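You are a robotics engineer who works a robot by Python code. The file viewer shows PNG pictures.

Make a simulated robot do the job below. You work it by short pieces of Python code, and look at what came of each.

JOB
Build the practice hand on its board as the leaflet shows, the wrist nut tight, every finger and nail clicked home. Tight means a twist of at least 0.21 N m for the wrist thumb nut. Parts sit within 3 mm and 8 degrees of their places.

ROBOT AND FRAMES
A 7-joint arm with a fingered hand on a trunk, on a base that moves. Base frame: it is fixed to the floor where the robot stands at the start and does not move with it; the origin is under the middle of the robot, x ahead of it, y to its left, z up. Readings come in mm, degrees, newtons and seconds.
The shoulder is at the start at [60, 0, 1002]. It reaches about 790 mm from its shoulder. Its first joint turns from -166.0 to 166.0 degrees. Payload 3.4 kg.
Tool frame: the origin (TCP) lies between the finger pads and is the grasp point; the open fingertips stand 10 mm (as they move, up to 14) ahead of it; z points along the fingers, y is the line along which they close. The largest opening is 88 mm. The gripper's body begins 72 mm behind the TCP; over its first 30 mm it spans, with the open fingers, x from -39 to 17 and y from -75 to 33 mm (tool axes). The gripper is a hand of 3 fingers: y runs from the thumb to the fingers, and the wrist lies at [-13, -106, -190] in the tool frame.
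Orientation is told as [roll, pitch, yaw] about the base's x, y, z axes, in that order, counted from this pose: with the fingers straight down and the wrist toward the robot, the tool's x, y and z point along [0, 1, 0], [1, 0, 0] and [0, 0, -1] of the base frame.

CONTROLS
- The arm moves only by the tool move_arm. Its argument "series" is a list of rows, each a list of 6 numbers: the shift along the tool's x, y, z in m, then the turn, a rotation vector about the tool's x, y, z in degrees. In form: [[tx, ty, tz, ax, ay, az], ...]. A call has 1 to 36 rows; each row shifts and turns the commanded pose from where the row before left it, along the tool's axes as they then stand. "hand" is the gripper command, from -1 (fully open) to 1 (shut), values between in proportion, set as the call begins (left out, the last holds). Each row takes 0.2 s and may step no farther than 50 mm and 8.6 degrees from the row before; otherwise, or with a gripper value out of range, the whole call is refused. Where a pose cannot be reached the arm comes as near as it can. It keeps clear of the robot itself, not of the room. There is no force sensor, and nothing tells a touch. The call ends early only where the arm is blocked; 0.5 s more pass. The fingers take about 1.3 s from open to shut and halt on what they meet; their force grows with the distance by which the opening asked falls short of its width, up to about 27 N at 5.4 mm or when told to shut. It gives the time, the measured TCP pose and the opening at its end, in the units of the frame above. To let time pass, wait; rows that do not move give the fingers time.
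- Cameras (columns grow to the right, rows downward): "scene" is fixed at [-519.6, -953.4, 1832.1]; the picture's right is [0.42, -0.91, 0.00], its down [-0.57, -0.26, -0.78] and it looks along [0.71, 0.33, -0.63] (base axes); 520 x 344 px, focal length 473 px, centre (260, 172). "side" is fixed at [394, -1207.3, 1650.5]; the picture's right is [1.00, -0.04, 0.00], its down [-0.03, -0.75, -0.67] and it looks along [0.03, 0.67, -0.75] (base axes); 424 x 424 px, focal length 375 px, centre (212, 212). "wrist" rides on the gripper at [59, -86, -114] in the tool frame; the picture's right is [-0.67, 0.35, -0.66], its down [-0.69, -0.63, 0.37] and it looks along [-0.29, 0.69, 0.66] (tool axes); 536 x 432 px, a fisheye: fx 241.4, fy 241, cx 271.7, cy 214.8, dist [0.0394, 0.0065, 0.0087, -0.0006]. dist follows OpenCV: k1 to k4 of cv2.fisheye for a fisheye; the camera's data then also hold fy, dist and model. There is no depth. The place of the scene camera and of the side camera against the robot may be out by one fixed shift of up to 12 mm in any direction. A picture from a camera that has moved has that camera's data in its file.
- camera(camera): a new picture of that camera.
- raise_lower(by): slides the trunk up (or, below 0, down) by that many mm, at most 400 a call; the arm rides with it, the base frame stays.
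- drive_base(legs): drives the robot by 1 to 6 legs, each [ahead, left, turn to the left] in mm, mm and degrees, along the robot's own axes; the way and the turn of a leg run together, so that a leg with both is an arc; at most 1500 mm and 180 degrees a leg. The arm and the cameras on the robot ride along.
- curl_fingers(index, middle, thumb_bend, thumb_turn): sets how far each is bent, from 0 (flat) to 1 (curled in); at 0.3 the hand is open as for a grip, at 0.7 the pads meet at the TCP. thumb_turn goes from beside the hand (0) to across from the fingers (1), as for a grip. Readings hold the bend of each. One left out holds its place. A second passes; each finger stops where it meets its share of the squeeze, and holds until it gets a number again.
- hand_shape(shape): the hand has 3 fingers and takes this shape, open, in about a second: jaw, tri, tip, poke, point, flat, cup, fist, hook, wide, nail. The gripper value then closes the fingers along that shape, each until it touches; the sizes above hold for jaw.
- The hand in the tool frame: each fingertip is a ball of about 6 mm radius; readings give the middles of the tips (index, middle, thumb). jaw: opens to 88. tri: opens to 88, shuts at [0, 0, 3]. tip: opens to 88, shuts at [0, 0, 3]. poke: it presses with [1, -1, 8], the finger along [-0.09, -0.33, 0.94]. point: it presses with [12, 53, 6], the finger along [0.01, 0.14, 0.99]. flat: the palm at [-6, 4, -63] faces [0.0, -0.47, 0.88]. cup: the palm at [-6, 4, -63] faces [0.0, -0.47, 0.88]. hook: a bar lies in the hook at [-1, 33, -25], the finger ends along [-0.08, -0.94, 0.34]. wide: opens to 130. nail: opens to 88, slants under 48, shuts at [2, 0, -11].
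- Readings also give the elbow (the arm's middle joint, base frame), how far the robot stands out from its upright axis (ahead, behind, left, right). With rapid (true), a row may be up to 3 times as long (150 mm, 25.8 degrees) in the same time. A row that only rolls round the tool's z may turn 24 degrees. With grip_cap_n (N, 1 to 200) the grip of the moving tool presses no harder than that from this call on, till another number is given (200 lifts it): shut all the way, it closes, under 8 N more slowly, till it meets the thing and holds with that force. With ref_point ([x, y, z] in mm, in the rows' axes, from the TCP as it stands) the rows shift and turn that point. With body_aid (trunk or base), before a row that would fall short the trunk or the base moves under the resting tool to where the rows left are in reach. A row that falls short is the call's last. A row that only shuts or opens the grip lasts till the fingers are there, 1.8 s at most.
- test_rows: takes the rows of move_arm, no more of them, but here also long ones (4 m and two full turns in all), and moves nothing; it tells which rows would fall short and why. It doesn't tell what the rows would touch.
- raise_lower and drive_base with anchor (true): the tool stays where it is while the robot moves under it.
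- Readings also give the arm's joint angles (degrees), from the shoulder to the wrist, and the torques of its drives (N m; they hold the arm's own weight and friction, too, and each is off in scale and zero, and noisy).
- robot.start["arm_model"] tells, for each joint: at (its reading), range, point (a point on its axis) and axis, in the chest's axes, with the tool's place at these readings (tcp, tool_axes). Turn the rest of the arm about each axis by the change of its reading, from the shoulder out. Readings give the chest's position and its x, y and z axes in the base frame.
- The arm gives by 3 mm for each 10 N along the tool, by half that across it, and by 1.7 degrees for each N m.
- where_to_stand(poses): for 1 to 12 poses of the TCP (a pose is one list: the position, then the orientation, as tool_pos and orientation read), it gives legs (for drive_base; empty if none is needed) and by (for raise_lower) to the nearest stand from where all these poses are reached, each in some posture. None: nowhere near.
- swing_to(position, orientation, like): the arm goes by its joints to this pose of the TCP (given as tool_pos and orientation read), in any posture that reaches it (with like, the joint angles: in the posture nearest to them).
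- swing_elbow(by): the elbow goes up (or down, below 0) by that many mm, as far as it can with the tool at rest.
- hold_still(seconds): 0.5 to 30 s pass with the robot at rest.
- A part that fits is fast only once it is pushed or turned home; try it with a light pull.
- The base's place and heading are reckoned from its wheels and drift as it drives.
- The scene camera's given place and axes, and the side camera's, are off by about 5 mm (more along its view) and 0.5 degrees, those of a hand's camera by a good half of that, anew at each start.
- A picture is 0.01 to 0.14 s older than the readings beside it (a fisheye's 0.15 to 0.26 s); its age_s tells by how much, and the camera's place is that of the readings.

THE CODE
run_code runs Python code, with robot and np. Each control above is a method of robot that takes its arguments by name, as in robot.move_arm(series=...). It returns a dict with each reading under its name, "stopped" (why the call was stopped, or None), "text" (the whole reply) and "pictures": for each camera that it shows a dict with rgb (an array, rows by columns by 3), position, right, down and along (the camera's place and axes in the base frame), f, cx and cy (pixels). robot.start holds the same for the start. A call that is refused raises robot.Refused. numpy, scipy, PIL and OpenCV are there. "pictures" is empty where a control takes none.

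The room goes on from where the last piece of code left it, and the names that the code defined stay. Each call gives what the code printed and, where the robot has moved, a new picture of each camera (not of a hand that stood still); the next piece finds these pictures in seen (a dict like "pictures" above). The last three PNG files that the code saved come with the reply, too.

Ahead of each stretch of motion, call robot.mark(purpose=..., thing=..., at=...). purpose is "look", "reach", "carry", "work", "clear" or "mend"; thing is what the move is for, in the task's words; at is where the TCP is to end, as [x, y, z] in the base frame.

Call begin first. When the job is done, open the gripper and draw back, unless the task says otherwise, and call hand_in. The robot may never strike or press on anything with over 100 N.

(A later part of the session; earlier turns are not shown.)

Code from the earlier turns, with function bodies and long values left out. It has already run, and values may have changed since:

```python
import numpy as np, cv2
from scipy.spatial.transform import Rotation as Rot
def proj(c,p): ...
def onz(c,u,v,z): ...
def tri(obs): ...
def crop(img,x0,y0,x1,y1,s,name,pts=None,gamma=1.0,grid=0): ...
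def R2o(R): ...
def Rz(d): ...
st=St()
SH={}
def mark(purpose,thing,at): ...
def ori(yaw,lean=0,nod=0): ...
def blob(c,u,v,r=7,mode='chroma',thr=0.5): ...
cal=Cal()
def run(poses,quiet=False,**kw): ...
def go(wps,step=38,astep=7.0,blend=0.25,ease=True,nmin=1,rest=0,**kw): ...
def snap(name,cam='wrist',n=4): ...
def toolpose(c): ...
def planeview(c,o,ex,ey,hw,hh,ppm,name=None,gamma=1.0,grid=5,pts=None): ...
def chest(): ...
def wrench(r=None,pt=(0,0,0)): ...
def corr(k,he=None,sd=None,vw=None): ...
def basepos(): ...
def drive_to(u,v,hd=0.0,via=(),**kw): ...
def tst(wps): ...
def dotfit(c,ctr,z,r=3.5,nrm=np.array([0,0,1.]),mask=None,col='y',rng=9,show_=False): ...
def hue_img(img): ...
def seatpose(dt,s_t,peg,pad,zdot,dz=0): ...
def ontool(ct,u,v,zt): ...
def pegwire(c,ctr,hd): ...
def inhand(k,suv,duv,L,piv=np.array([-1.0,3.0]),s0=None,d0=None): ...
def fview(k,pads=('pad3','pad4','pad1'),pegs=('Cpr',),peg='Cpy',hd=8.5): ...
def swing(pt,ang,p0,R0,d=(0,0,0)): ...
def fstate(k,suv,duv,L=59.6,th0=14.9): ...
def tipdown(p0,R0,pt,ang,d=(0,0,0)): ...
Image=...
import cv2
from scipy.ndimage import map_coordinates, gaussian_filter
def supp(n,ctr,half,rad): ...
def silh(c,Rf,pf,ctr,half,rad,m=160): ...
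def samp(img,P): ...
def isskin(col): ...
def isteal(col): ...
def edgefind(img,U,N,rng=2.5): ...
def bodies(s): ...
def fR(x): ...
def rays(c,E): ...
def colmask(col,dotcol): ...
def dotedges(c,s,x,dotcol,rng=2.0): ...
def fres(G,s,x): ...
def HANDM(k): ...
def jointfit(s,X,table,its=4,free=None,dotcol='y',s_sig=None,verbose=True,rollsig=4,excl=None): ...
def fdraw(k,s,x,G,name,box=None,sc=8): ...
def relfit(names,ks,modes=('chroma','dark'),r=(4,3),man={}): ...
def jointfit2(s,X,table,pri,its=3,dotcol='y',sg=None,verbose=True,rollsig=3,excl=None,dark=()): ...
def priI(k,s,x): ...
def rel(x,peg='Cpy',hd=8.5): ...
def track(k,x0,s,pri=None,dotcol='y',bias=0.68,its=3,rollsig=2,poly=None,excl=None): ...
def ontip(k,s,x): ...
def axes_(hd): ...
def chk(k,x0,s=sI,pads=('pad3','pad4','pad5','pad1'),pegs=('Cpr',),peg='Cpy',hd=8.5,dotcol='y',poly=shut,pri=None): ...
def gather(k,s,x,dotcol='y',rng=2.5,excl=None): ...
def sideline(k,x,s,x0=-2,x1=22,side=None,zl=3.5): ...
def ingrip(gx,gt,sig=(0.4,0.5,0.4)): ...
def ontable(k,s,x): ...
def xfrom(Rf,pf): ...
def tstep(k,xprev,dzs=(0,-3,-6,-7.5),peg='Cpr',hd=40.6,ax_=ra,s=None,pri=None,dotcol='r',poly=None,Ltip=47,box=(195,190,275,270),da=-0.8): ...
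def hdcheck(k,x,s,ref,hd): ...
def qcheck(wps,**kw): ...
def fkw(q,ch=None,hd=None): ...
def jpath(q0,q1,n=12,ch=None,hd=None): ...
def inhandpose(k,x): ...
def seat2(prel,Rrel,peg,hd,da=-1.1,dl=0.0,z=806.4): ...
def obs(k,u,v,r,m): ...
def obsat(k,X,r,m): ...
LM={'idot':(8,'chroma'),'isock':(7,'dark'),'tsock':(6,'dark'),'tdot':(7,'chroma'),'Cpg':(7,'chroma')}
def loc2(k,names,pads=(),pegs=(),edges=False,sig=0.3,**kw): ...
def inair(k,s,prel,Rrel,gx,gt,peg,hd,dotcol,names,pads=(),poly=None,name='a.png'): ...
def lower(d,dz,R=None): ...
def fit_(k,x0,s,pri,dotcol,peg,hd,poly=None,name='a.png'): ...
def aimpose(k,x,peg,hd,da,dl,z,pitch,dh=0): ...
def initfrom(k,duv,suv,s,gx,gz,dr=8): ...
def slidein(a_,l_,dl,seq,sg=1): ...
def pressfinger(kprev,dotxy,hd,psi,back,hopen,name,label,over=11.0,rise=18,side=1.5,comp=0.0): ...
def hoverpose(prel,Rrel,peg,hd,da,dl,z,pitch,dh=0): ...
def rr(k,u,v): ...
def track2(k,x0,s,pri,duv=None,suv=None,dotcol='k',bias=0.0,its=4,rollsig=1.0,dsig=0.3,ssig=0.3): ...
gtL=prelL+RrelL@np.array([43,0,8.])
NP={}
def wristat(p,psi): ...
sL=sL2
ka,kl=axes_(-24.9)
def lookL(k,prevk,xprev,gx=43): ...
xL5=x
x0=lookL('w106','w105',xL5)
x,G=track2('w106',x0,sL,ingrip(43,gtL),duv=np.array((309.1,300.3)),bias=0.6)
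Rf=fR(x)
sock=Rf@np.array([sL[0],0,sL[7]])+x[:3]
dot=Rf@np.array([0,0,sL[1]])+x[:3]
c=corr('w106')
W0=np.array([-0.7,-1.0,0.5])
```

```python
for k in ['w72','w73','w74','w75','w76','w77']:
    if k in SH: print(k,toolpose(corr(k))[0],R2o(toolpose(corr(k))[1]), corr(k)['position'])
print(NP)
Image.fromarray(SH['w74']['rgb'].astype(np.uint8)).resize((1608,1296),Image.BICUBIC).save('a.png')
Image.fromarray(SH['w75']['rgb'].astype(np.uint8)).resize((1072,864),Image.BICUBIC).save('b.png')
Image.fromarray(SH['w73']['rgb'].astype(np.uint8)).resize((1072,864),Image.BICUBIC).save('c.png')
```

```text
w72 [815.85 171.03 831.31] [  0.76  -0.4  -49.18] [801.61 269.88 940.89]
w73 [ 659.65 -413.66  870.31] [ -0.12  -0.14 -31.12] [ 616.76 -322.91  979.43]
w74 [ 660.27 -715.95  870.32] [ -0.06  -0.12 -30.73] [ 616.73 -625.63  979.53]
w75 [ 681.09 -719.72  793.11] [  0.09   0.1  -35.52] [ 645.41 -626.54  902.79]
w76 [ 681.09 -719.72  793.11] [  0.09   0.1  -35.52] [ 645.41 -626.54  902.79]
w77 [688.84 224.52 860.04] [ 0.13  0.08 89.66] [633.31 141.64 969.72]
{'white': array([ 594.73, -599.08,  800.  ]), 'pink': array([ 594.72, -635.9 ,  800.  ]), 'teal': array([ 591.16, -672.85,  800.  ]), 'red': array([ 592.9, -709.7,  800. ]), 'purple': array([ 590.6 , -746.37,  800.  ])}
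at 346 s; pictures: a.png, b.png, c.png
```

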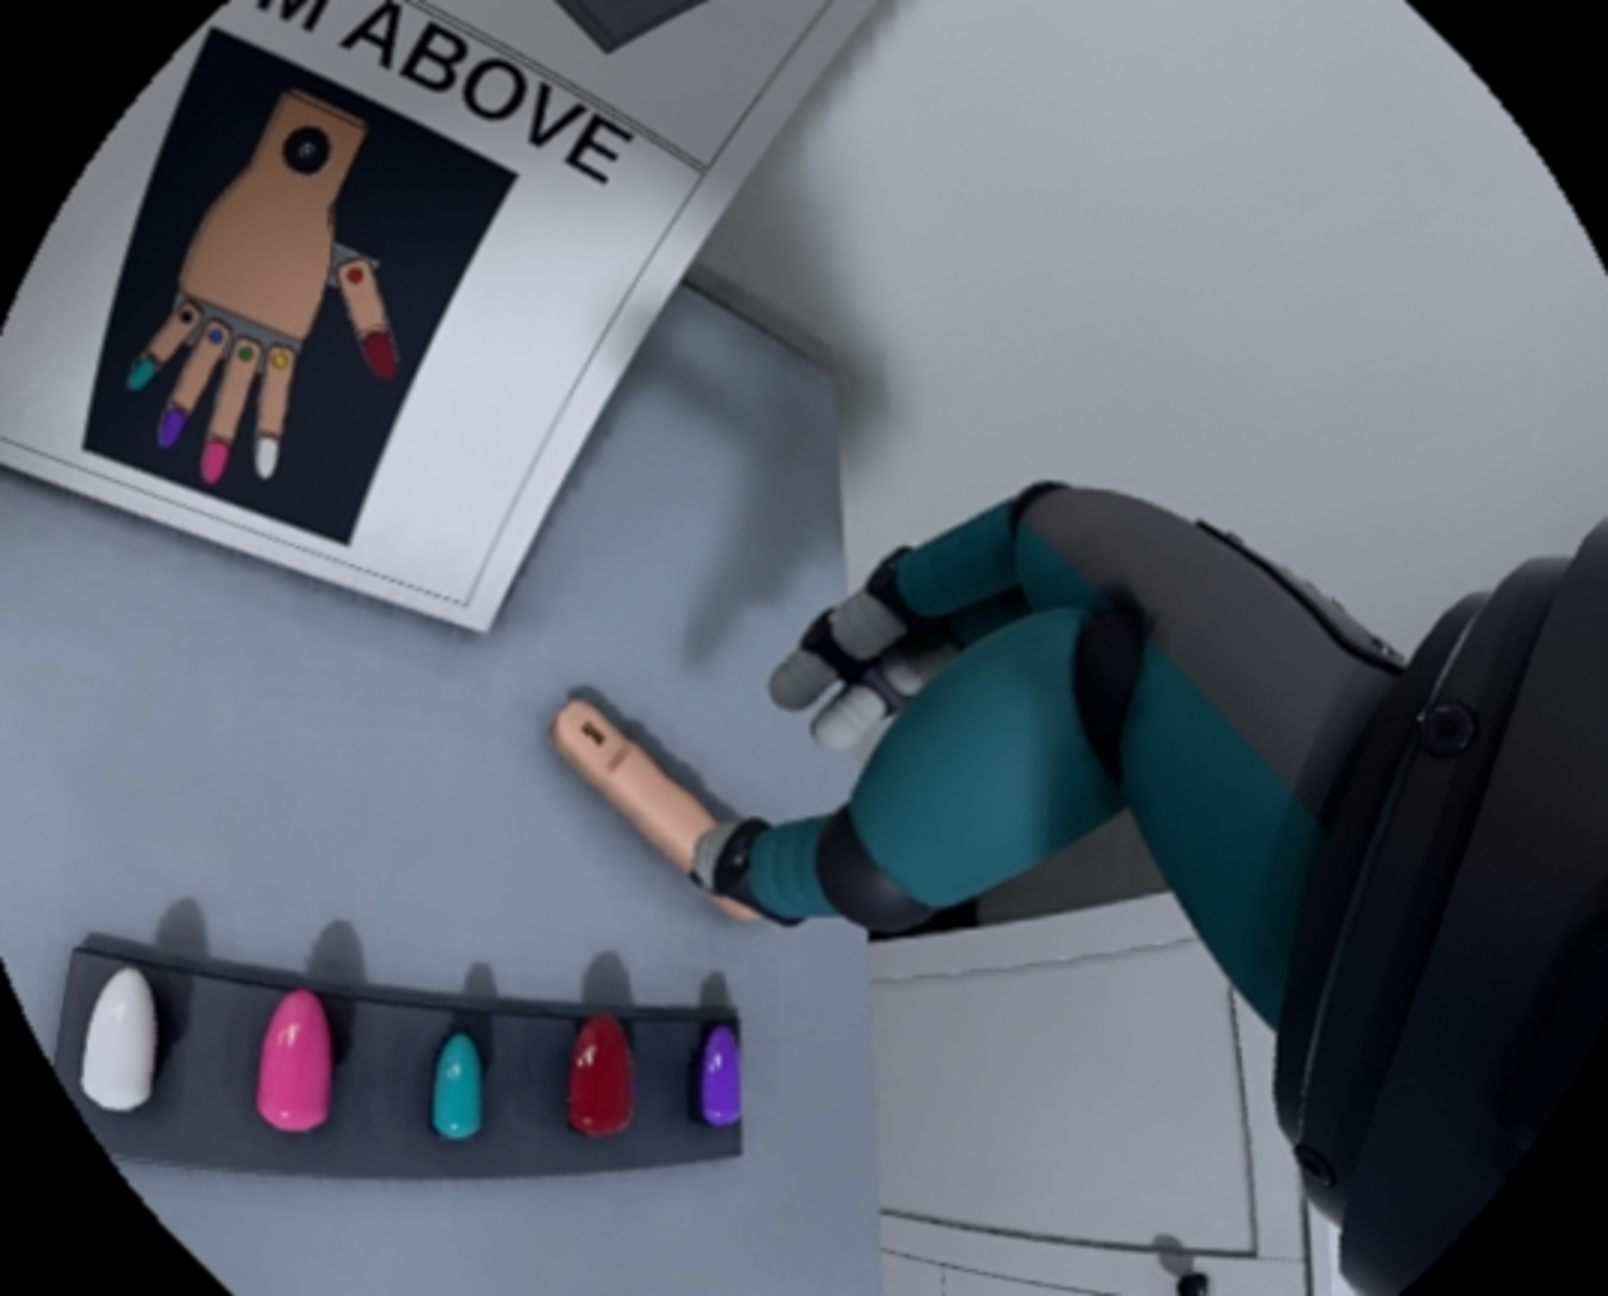

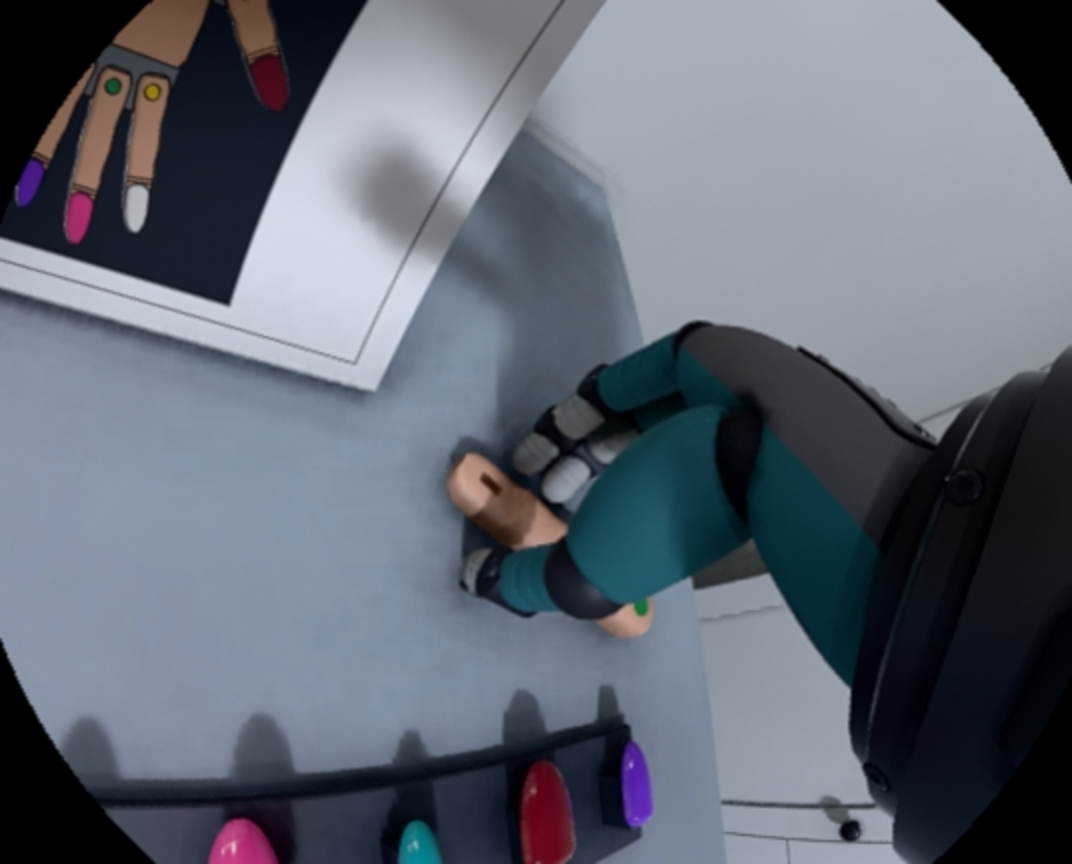

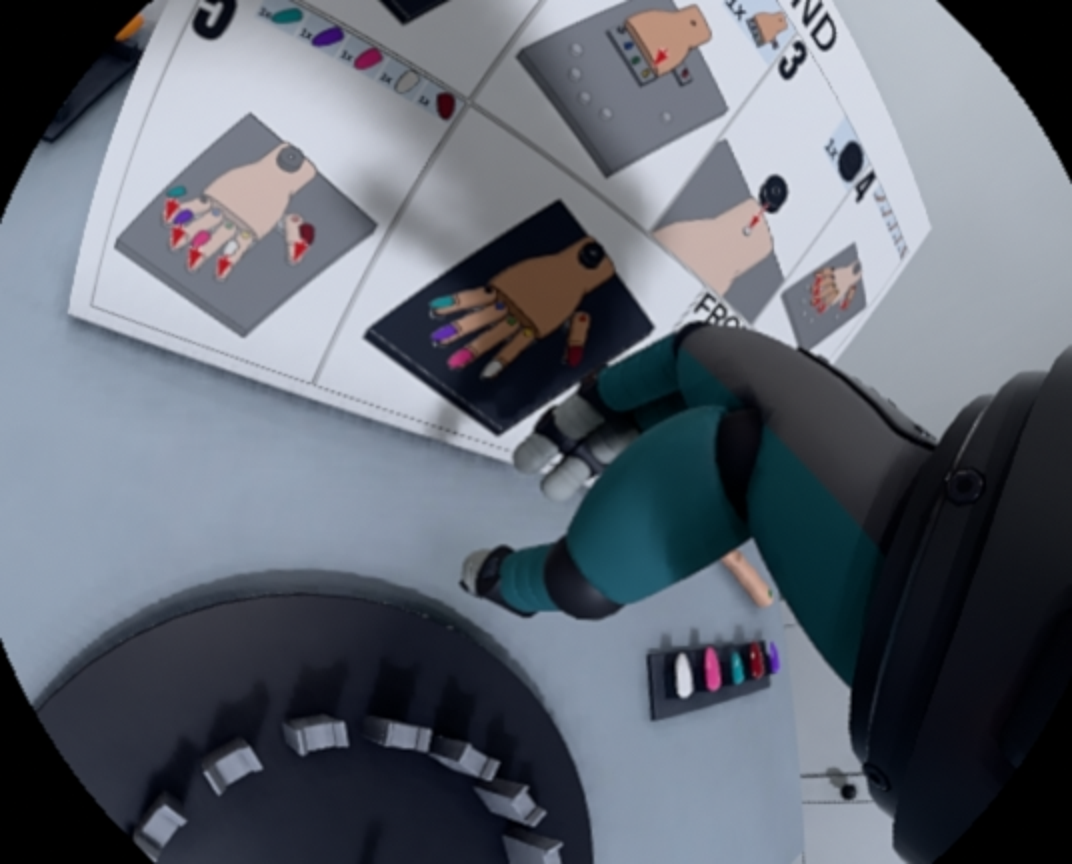

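```python
crop(SH['w75']['rgb'],170,335,340,432,8,'a.png',gamma=0.5)
crop(SH['w73']['rgb'],315,305,400,365,14,'b.png',gamma=0.5)
crop(SH['w73']['rgb'],55,0,245,170,7,'c.png',gamma=0.9)
```

```text
at 346 s; pictures: a.png, b.png, c.png
```

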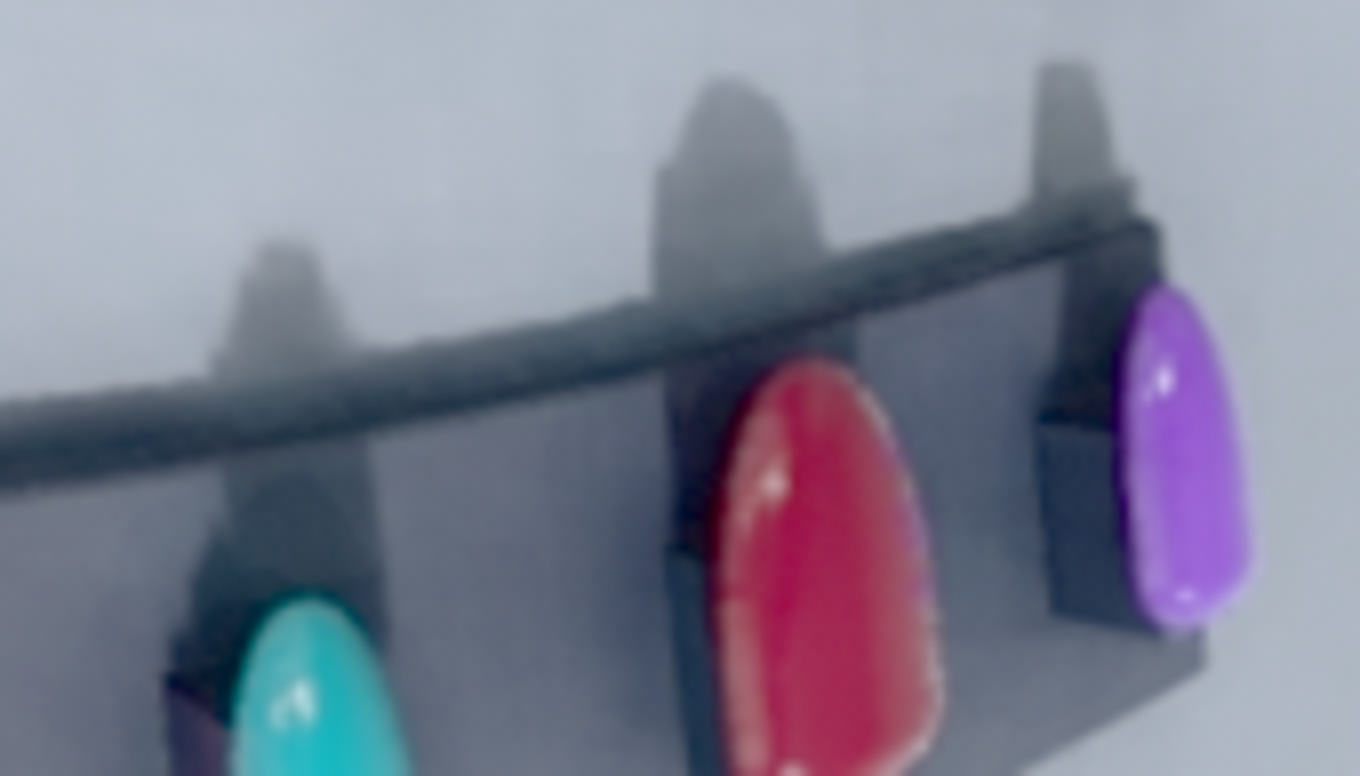

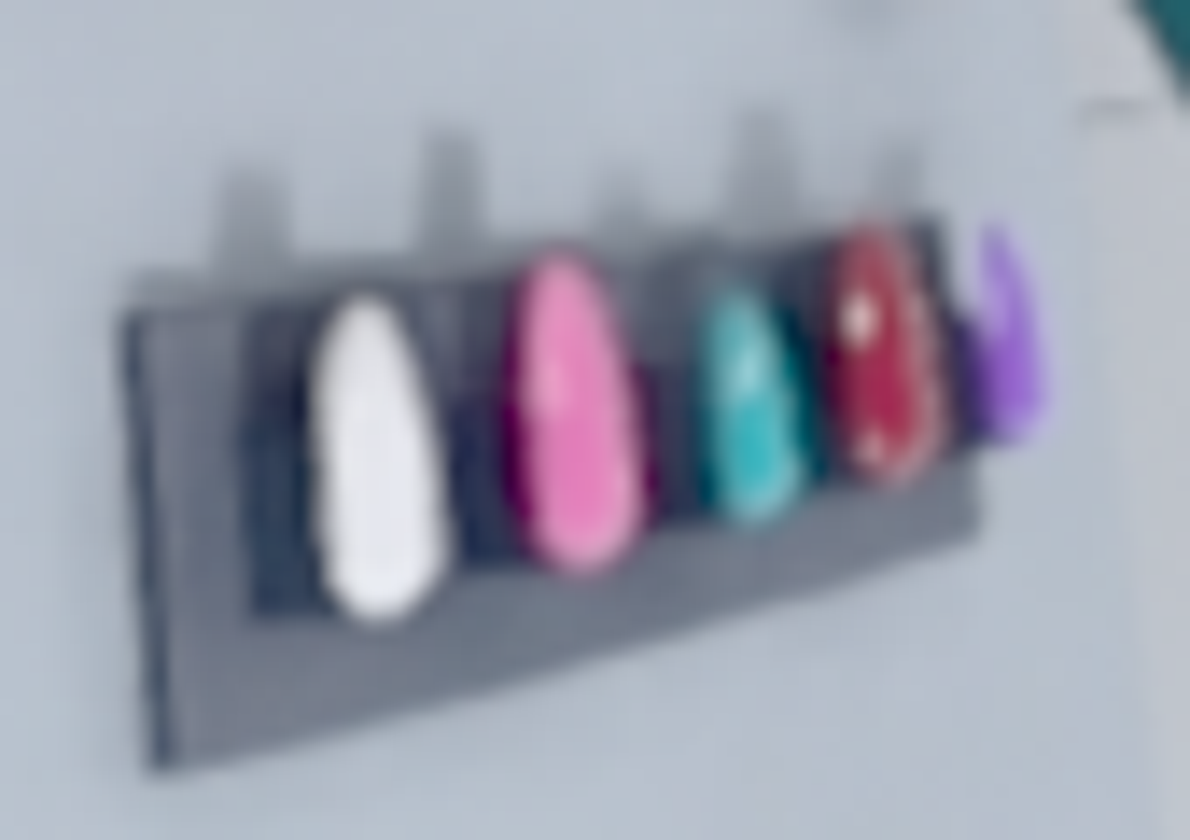

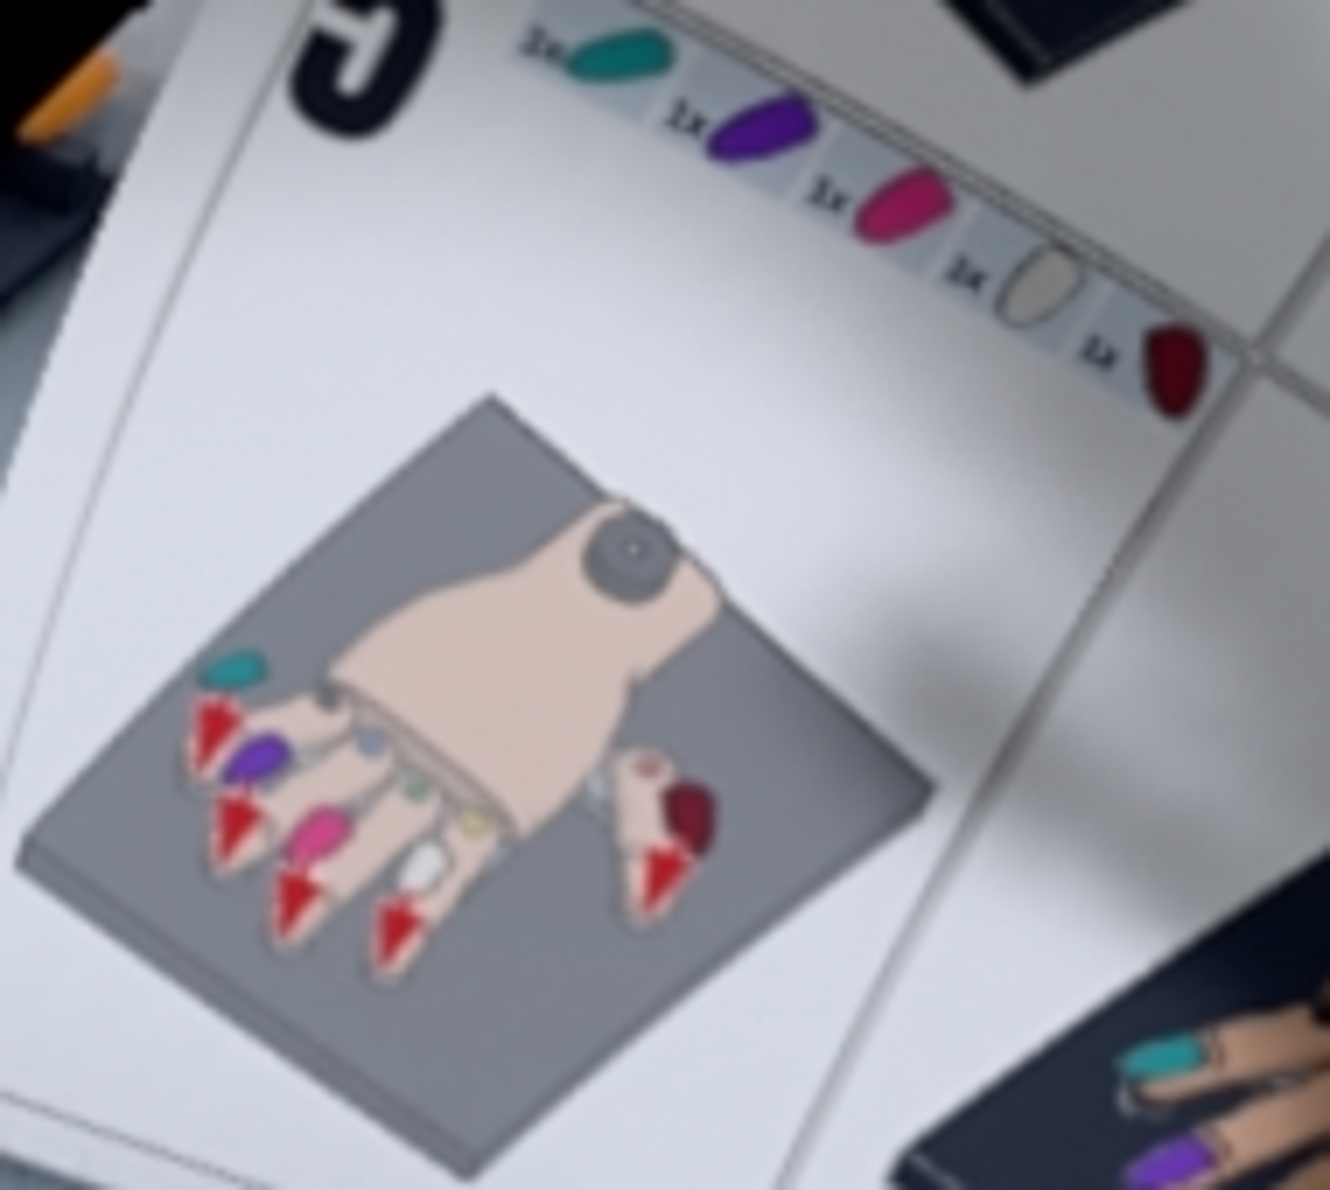

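```python
c4,c5=corr('w74'),corr('w75')
print('purple tip',tri([(c4,241.0,341.5),(c5,315.3,370.2)]))
print('red tip',tri([(c4,201.3,337.8),(c5,271.0,379.3)]))
print('teal tip',tri([(c4,152.8,344.0),(c5,208.3,409.2)]))
print('purple rear',tri([(c4,240.5,375.0),(c5,317.5,413.5)]))
print(onz(c5,299.5,387.5,784),onz(c5,301,411,784))
pT=np.r_[NP['teal'][:2],850.]
wps=[(st.cp+[0,0,30],None),(np.array([715,80,885.]),ori(30)),(np.array([660,-250,890.]),ori(-35)),(np.array([610,-570,875.]),ori(-80)),(pT,ori(-90))]
print(qcheck(wps))
print(tst(wps))
print(chest(), basepos())
```

```text
purple tip (array([ 605.43, -749.06,  798.91]), array([0.21, 0.21]))
red tip (array([ 609.63, -711.85,  799.34]), array([0.28, 0.28]))
teal tip (array([ 604.25, -673.58,  800.77]), array([0.54, 0.54]))
purple rear (array([ 575.79, -748.17,  797.41]), array([0.44, 0.44]))
[ 592.1  -748.23  784.  ] [ 575.21 -746.97  784.  ]
("min clearance 68 ('cam', 'lamp') at [750.0, 259.0, 832.0] | end 126 ('cam', 'leaf') ik err 0.0 q [ 25.  73. -56.  67.  46.  32.  19.] elbow [ 494. -283. 1138.]", array([ 24.92,  72.5 , -55.91,  66.63,  45.91,  32.31,  19.39]))
every row is in reach
None
(array([ 211.98, -154.65, 1078.35]), np.float64(0.929373372475346)) (array([ 214.38, -155.7 ]), np.float64(0.7046182124954227))
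at 346 s; pictures: scene, wrist, side
```

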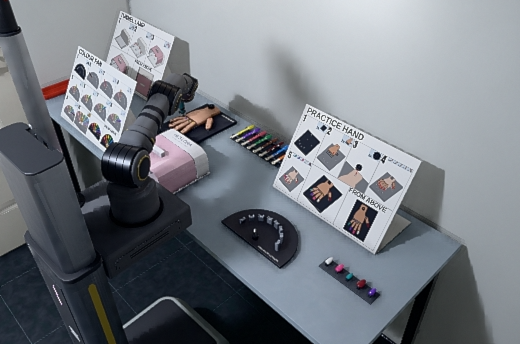

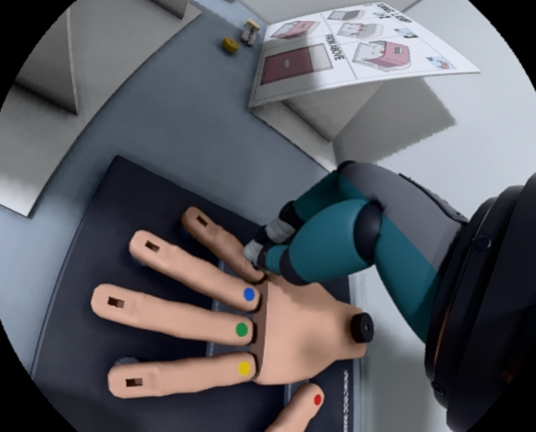

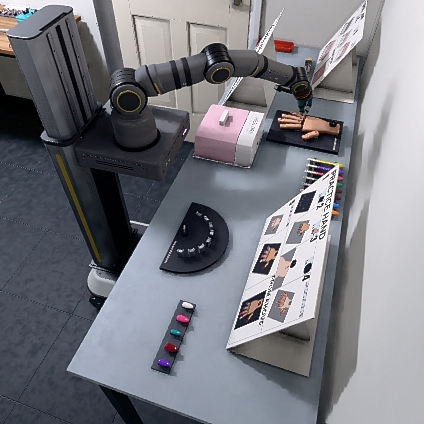

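```python
p0=st.cp.copy()
mark('work','little finger',p0+[0,0,-3])
run([(p0+[0,0,z],st.cR) for z in (-2,-3.2,-3.2)])
print(wrench()[0]-W0)
mark('clear','little finger',[745,245,868])
go([(p0+[0,0,16],None),(np.array([745,245,868.]),ori(62))],step=16,hand=1)
snap('w108'); loc2('w108',['idot','isock','mdot','msock','rdot','rsock'],sxy=3,syaw=0.3,sz=3)
crop(SH['w108']['rgb'],130,180,330,380,5,'b.png',gamma=0.8,grid=20)
```

```text
t 346.5 stop None p [752.64 268.35 832.95] o [-0.3 -1.2 65.9] w 0.0 jaw bend [0.72, 0.72, 0.73, 1.0]
   q [-26.2  71.6  19.   47.8   8.   30.2 -43.5] elbow [ 498.26  -26.51 1127.4 ] base [ 213.97 -151.71] 0.2 chest z 1077.1 tq [-0.75, 2.49, -1.92, 3.83, -1.16, 2.31, -0.2]
   read-cmd [ 1.95  3.01 17.35] [ 0.97 -0.76 -0.1 ]
[ 1.29  1.38 22.99]
t 348.1 stop None p [744.4  245.19 869.35] o [ 0.  -0.2 62. ] w 0.0 jaw bend [0.72, 0.72, 0.73, 1.0]
   q [-24.1  59.5  17.4  62.    8.6  27.5 -38.9] elbow [ 487.8  -41.4 1181.4] base [ 213.97 -151.71] 0.2 chest z 1076.4 tq [-0.35, -13.39, 1.56, -5.22, 0.16, -0.35, 0.07]
   read-cmd [-0.6   0.19  1.35] [ 0.18 -0.09  0.  ]
view w108 [ 0.23  1.88 -2.63 -0.    0.    0.2 ] {'x': 0.17} edges 0  tool [745.48 247.8  867.3 ] [-0.06 -0.21 62.27]
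  res {'idot': [-0.01, 0.25], 'isock': [0.37, -0.15], 'mdot': [-0.11, -0.14], 'msock': [-0.11, -0.01], 'rdot': [0.08, 0.03], 'rsock': [-0.16, 0.02]}
at 348 s; pictures: scene, wrist, side, b.png
```

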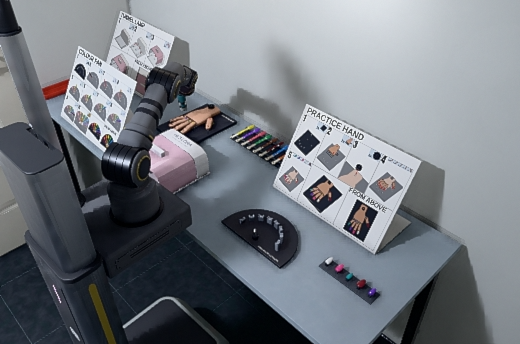

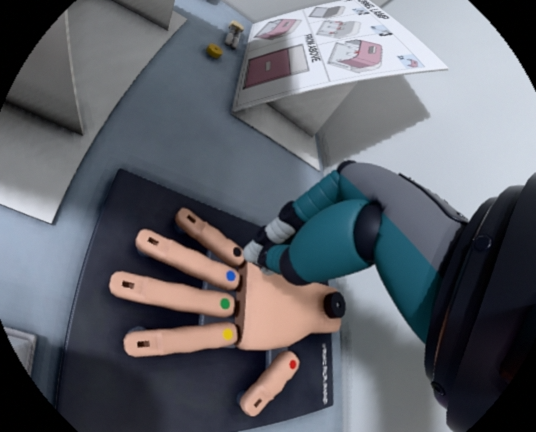

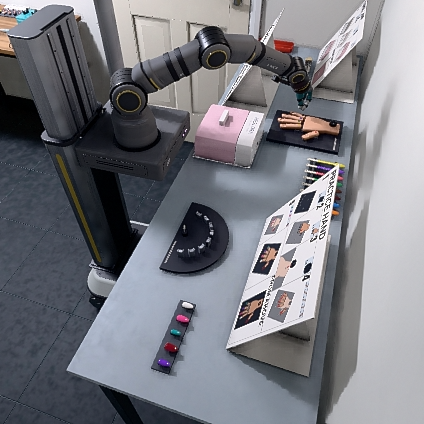

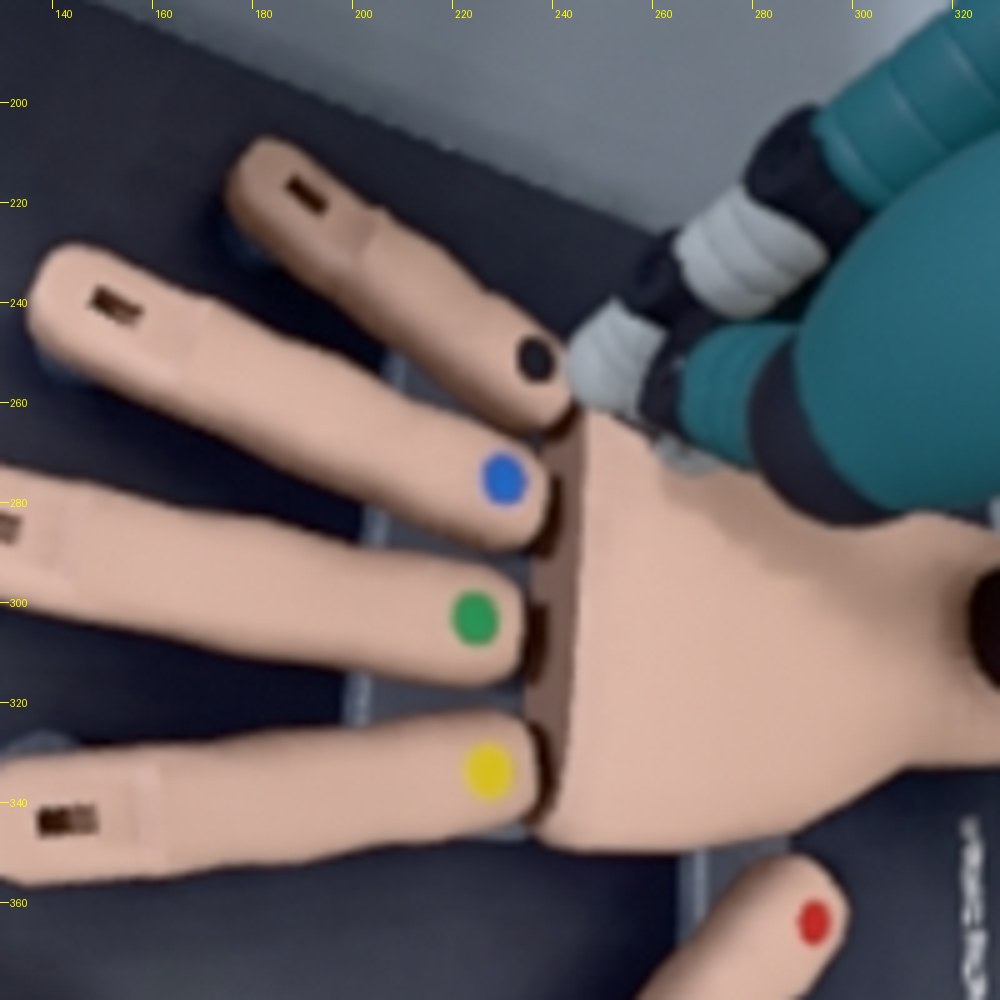

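```python
c=corr('w108'); b=blob(c,236.5,251,6,LM['idot'][1]) if False else None
print(LM)
mark('reach','teal nail',[589,-673,840])
wps=[(np.array([712,70,885.]),ori(28)),(np.array([660,-250,890.]),ori(-35)),(np.array([605,-590,872.]),ori(-82)),(np.array([587,-673,840.]),ori(-90))]
print(qcheck(wps)[0])
go(wps,hand=1-2*26/88,rest=1)
snap('w109')
Image.fromarray(SH['w109']['rgb'].astype(np.uint8)).resize((1072,864),Image.BICUBIC).save('a.png')
print(st.r['fingertips'])
```

```text
{'idot': (8, 'chroma'), 'isock': (7, 'dark'), 'tsock': (6, 'dark'), 'tdot': (7, 'chroma'), 'Cpg': (7, 'chroma'), 'msock': (7, 'dark'), 'mdot': (7, 'chroma'), 'rsock': (7, 'dark'), 'rdot': (7, 'chroma')}
min clearance 78 ('hand', 'lamp') at [704.0, 24.0, 886.0] | end 125 ('cam', 'leaf') ik err 0.0 q [ 26.  73. -55.  67.  46.  31.  19.] elbow [ 494. -285. 1137.]
t 354.4 stop None p [ 585.23 -670.18  837.25] o [  0.   0. -90.] w 26.4 jaw bend [0.59, 0.58, 0.58, 1.0]
   q [ 25.5  72.3 -53.6  68.2  44.9  29.8  19. ] elbow [ 491.75 -284.45 1137.  ] base [ 213.97 -151.71] 0.2 chest z 1076.4 tq [-0.46, -12.24, -4.14, -2.97, -0.04, -0.64, -0.02]
   read-cmd [-1.77  2.82 -2.75] [0. 0. 0.]
[[4.6, 19.2, 3.2], [-9.2, 18.7, 3.0], [0.0, -19.9, 1.1]]
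at 354 s; pictures: scene, wrist, side, a.png
```

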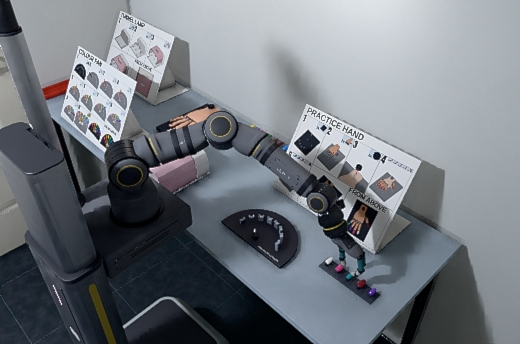

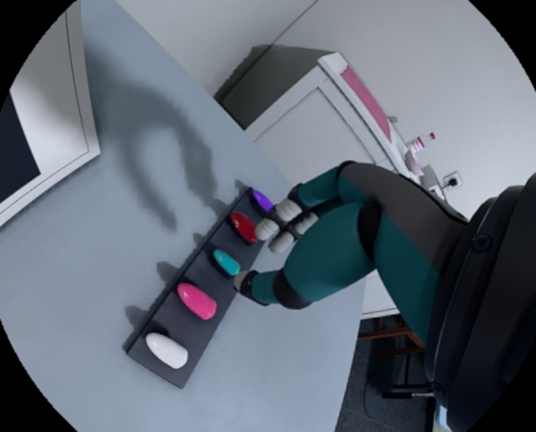

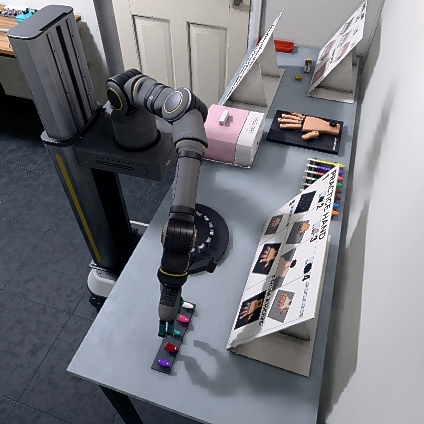

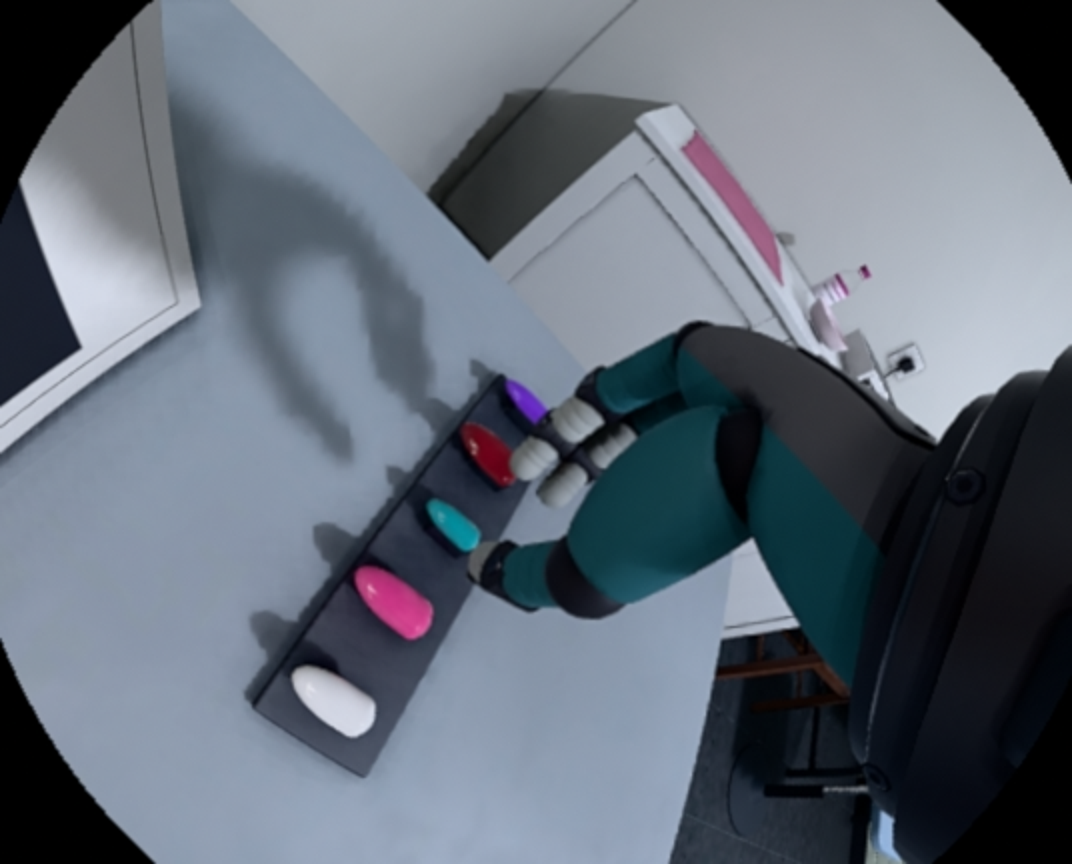

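```python
c9_=corr('w109'); print(toolpose(c9_), c9_['position'])
planeview(c9_,np.array([590,-672,799.]),[0,-1,0],[1,0,0],100,35,7,'a.png',gamma=0.6,grid=10)
planeview(corr('w74'),np.array([590,-672,799.]),[0,-1,0],[1,0,0],100,35,7,'b.png',gamma=0.6,grid=10)
crop(c9_['rgb'],170,205,270,325,10,'c.png',gamma=0.5,grid=10)
```

```text
(array([ 586.72, -670.22,  837.44]), array([[ 1.,  0., -0.],
       [ 0., -1.,  0.],
       [-0., -0., -1.]])) [ 641.97 -587.    947.01]
at 354 s; pictures: a.png, b.png, c.png
```

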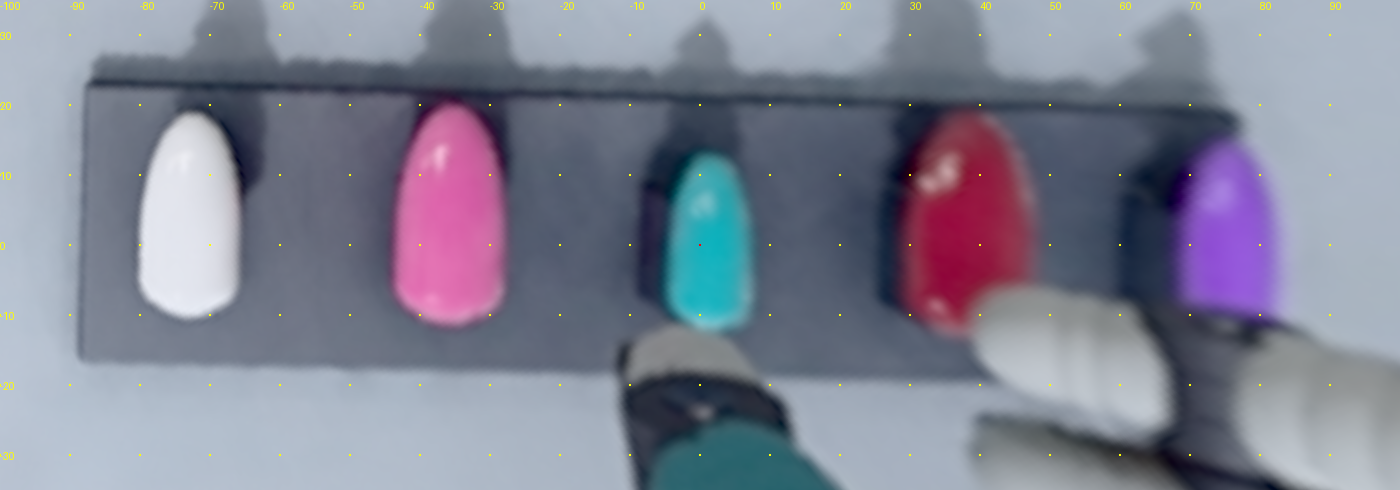

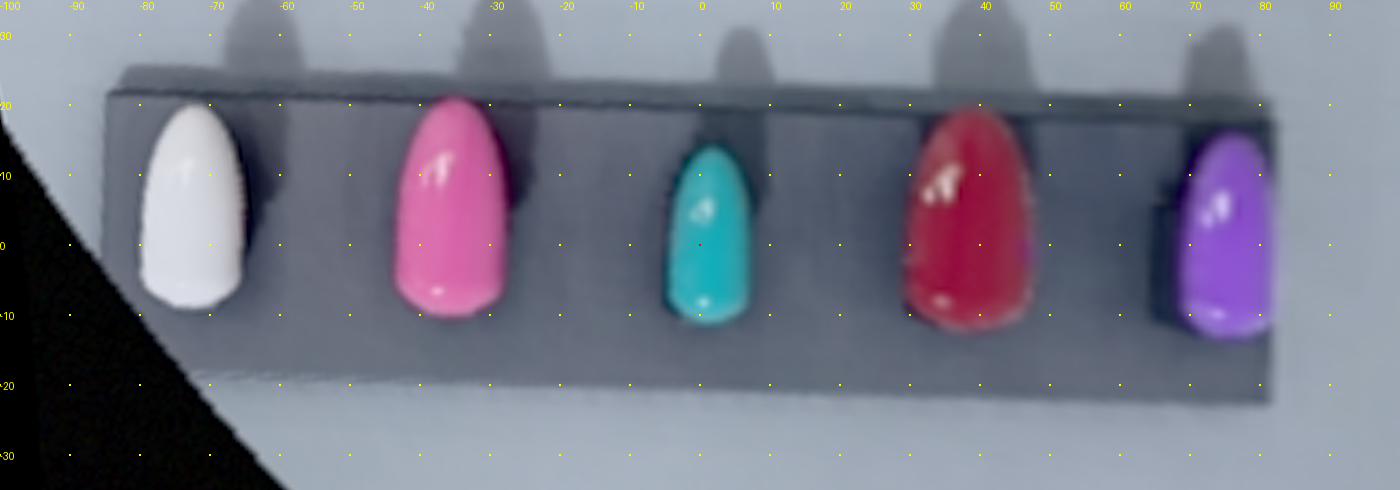

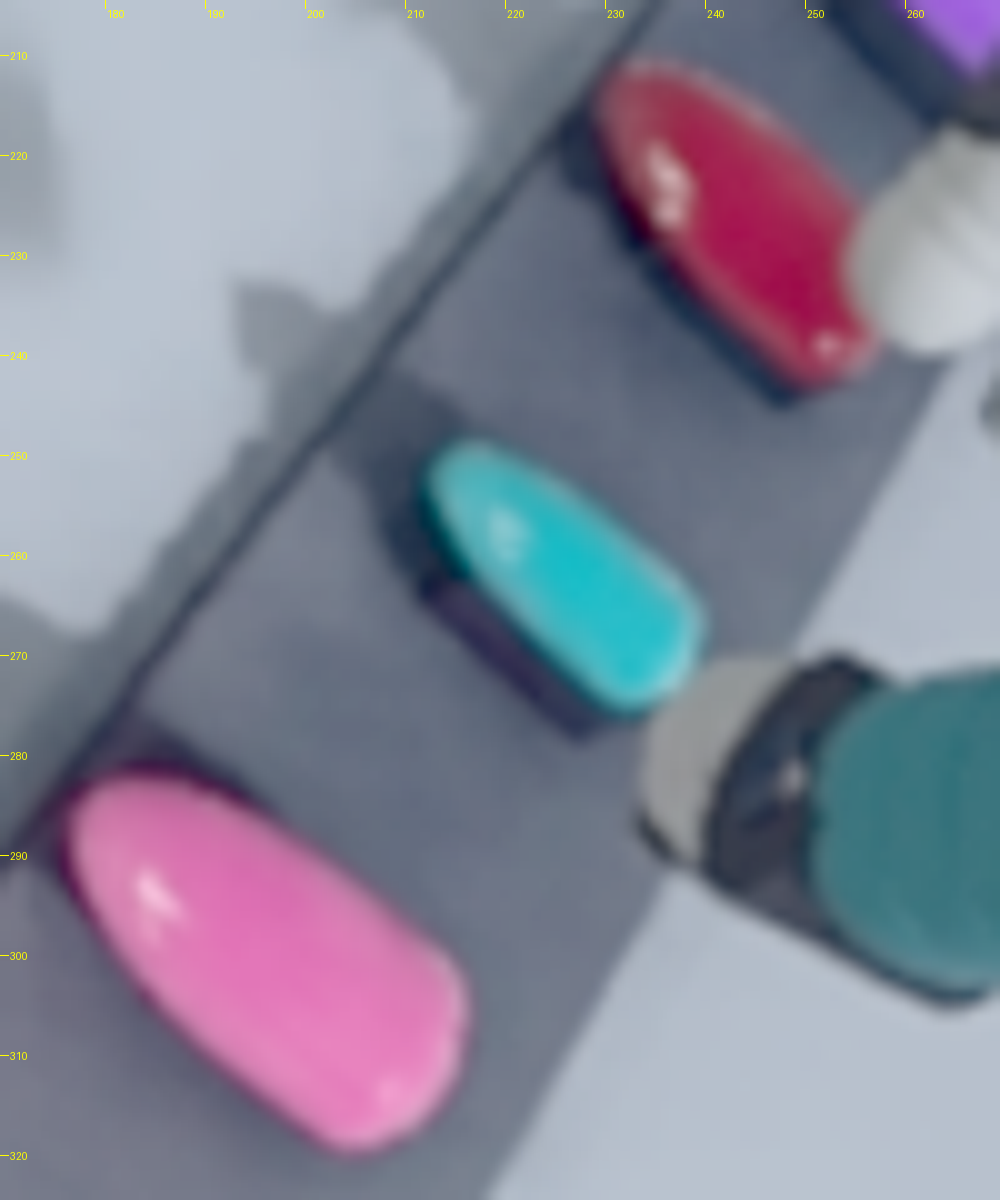

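```python
def nailpts(L,W,sh):
    ar,af,p1,p3,h1,h2,tp=sh[:7]
    t=np.linspace(0,np.pi/2,14)
    # rear cap: shallow arc + corner (superellipse), front: superellipse
    xr=ar*W*(1-np.cos(t)**(2/p1)); gr=np.sin(t)**(2/p1)
    t2=np.linspace(0,np.pi/2,22); xf=L-af*L+af*L*np.sin(t2)**(2/p3); gf=tp*np.abs(np.cos(t2))**(2/p3)
    xm=np.linspace(xr[-1],xf[0],6)[1:-1]; gm=np.linspace(1,tp,6)[1:-1]
    x=np.r_[xr,xm,xf]; g=np.r_[gr,gm,gf]; P=[]
    for sg in(1,-1):
        P.append(np.c_[x,sg*g*W/2,0*x])
        for a in np.linspace(0,np.pi/2,6): P.append(np.c_[x,sg*g*W/2*np.cos(a),h1+h2*(W/15)*g*np.sin(a)])
    return np.vstack(P)
def nR(x): return Rz(x[3])@Rot.from_euler('y',-x[4],degrees=True).as_matrix()@Rot.from_euler('x',x[5],degrees=True).as_matrix()   # heading rear->point, point-up pitch, roll
def hull2(c,P):
    uv=np.asarray(proj(c,P)); idx=cv2.convexHull(uv.astype(np.float32),returnPoints=False)[:,0]; return uv[idx]
def hsample(H,ds=1.0):
    Hc=np.vstack([H,H[:1]]); s=np.r_[0,np.cumsum(np.linalg.norm(np.diff(Hc,axis=0),axis=1))]; t=np.arange(0,s[-1],ds)
    f=lambda tt: np.stack([np.interp(tt%s[-1],s,Hc[:,j]) for j in range(2)],1)
    U=f(t); T=f(t+1.2)-f(t-1.2); T/=np.linalg.norm(T,axis=1)[:,None]; N=np.c_[T[:,1],-T[:,0]]
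    if ((U-U.mean(0))*N).sum()<0: N=-N
    return U,N
def lumedge(img,U,N,rng=2.0,sign=0):
    Y=img.astype(float)@[0.299,0.587,0.114]; t=np.arange(-rng-2,rng+2.01,0.25); Q=U[:,None,:]+t[None,:,None]*N[:,None,:]
    pr=map_coordinates(Y,[Q[...,1],Q[...,0]],order=3,mode='nearest'); g=pr[:,:-4]-pr[:,4:]; tg=t[2:-2]
    g=np.abs(g) if sign==0 else g*sign
    g2=np.where((np.abs(tg)<=rng)[None],g,0); i=g2.argmax(1); off=[]
    for a,ii in zip(g,i):
        lo,hi=max(ii-5,0),min(ii+6,len(a)); w=np.maximum(a[lo:hi]-0.5*a[ii],0)+1e-9; off.append((w*tg[lo:hi]).sum()/w.sum())
    off=np.array(off); return U+off[:,None]*N,g2.max(1),off
def supres(c,P,E,N):
    uv=np.asarray(proj(c,P)); return (E*N).sum(1)-(uv@N.T).max(0)
NS={'white':[29.3,14.6],'pink':[31.5,15.7],'teal':[25.2,12.0],'red':[32,18.5],'purple':[29.2,14.0]}
NX={'white':np.array([579.8,-599.2,798,-1,0,0.]),'pink':np.array([578.7,-636.2,798,-1,0,0.]),'teal':np.array([578,-673.2,798,-1,0,0.]),'red':np.array([577.3,-710.2,798,-1,0,0.]),'purple':np.array([576.5,-747.2,798,-1,0,0.])}
sh=np.array([0.3,0.6,2.3,2.2,1.2,1.5,0.98])
def npw(n,x,sh=None,LW=None):
    LW=NS[n] if LW is None else LW
    return nailpts(LW[0],LW[1],globals()['sh'] if sh is None else sh)@nR(x).T+x[:3]
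def shifted(c,d):
    c=dict(c); c['position']=c['position']+np.array(d); return c
use={'w109':['white','pink','teal'],'w74':['white','pink','teal','purple','red'],'w75':['purple','red','teal','pink'],'w73':['white','pink','teal']}
OFF={'w109':np.zeros(3),'w74':np.array([-0.7,0.3,0]),'w75':np.array([-0.7,0.3,0]),'w73':np.zeros(3)}
for k in use:
    c=shifted(corr(k),OFF[k]); pts=np.vstack([hsample(hull2(c,npw(n,NX[n])),2)[0] for n in use[k]])
    print(k,pts.min(0),pts.max(0))
c=shifted(corr('w73'),OFF['w73']); crop(c['rgb'],315,305,400,365,12,'a.png',gamma=0.7,pts=np.vstack([hsample(hull2(c,npw(n,NX[n])),1)[0] for n in NX]))
c=shifted(corr('w75'),OFF['w75']); crop(c['rgb'],90,350,340,432,6,'b.png',gamma=0.7,pts=np.vstack([hsample(hull2(c,npw(n,NX[n])),2)[0] for n in NX]))
c=corr('w109'); crop(c['rgb'],130,180,290,380,6,'c.png',gamma=0.7,pts=np.vstack([hsample(hull2(c,npw(n,NX[n])),2)[0] for n in NX]))
```

```text
w109 [144.41 248.63] [239.9  368.95]
w74 [ 26.56 322.42] [247.28 379.35]
w75 [100.96 368.64] [325.59 484.93]
w73 [337.24 323.39] [369.95 348.79]
at 354 s; pictures: a.png, b.png, c.png
```

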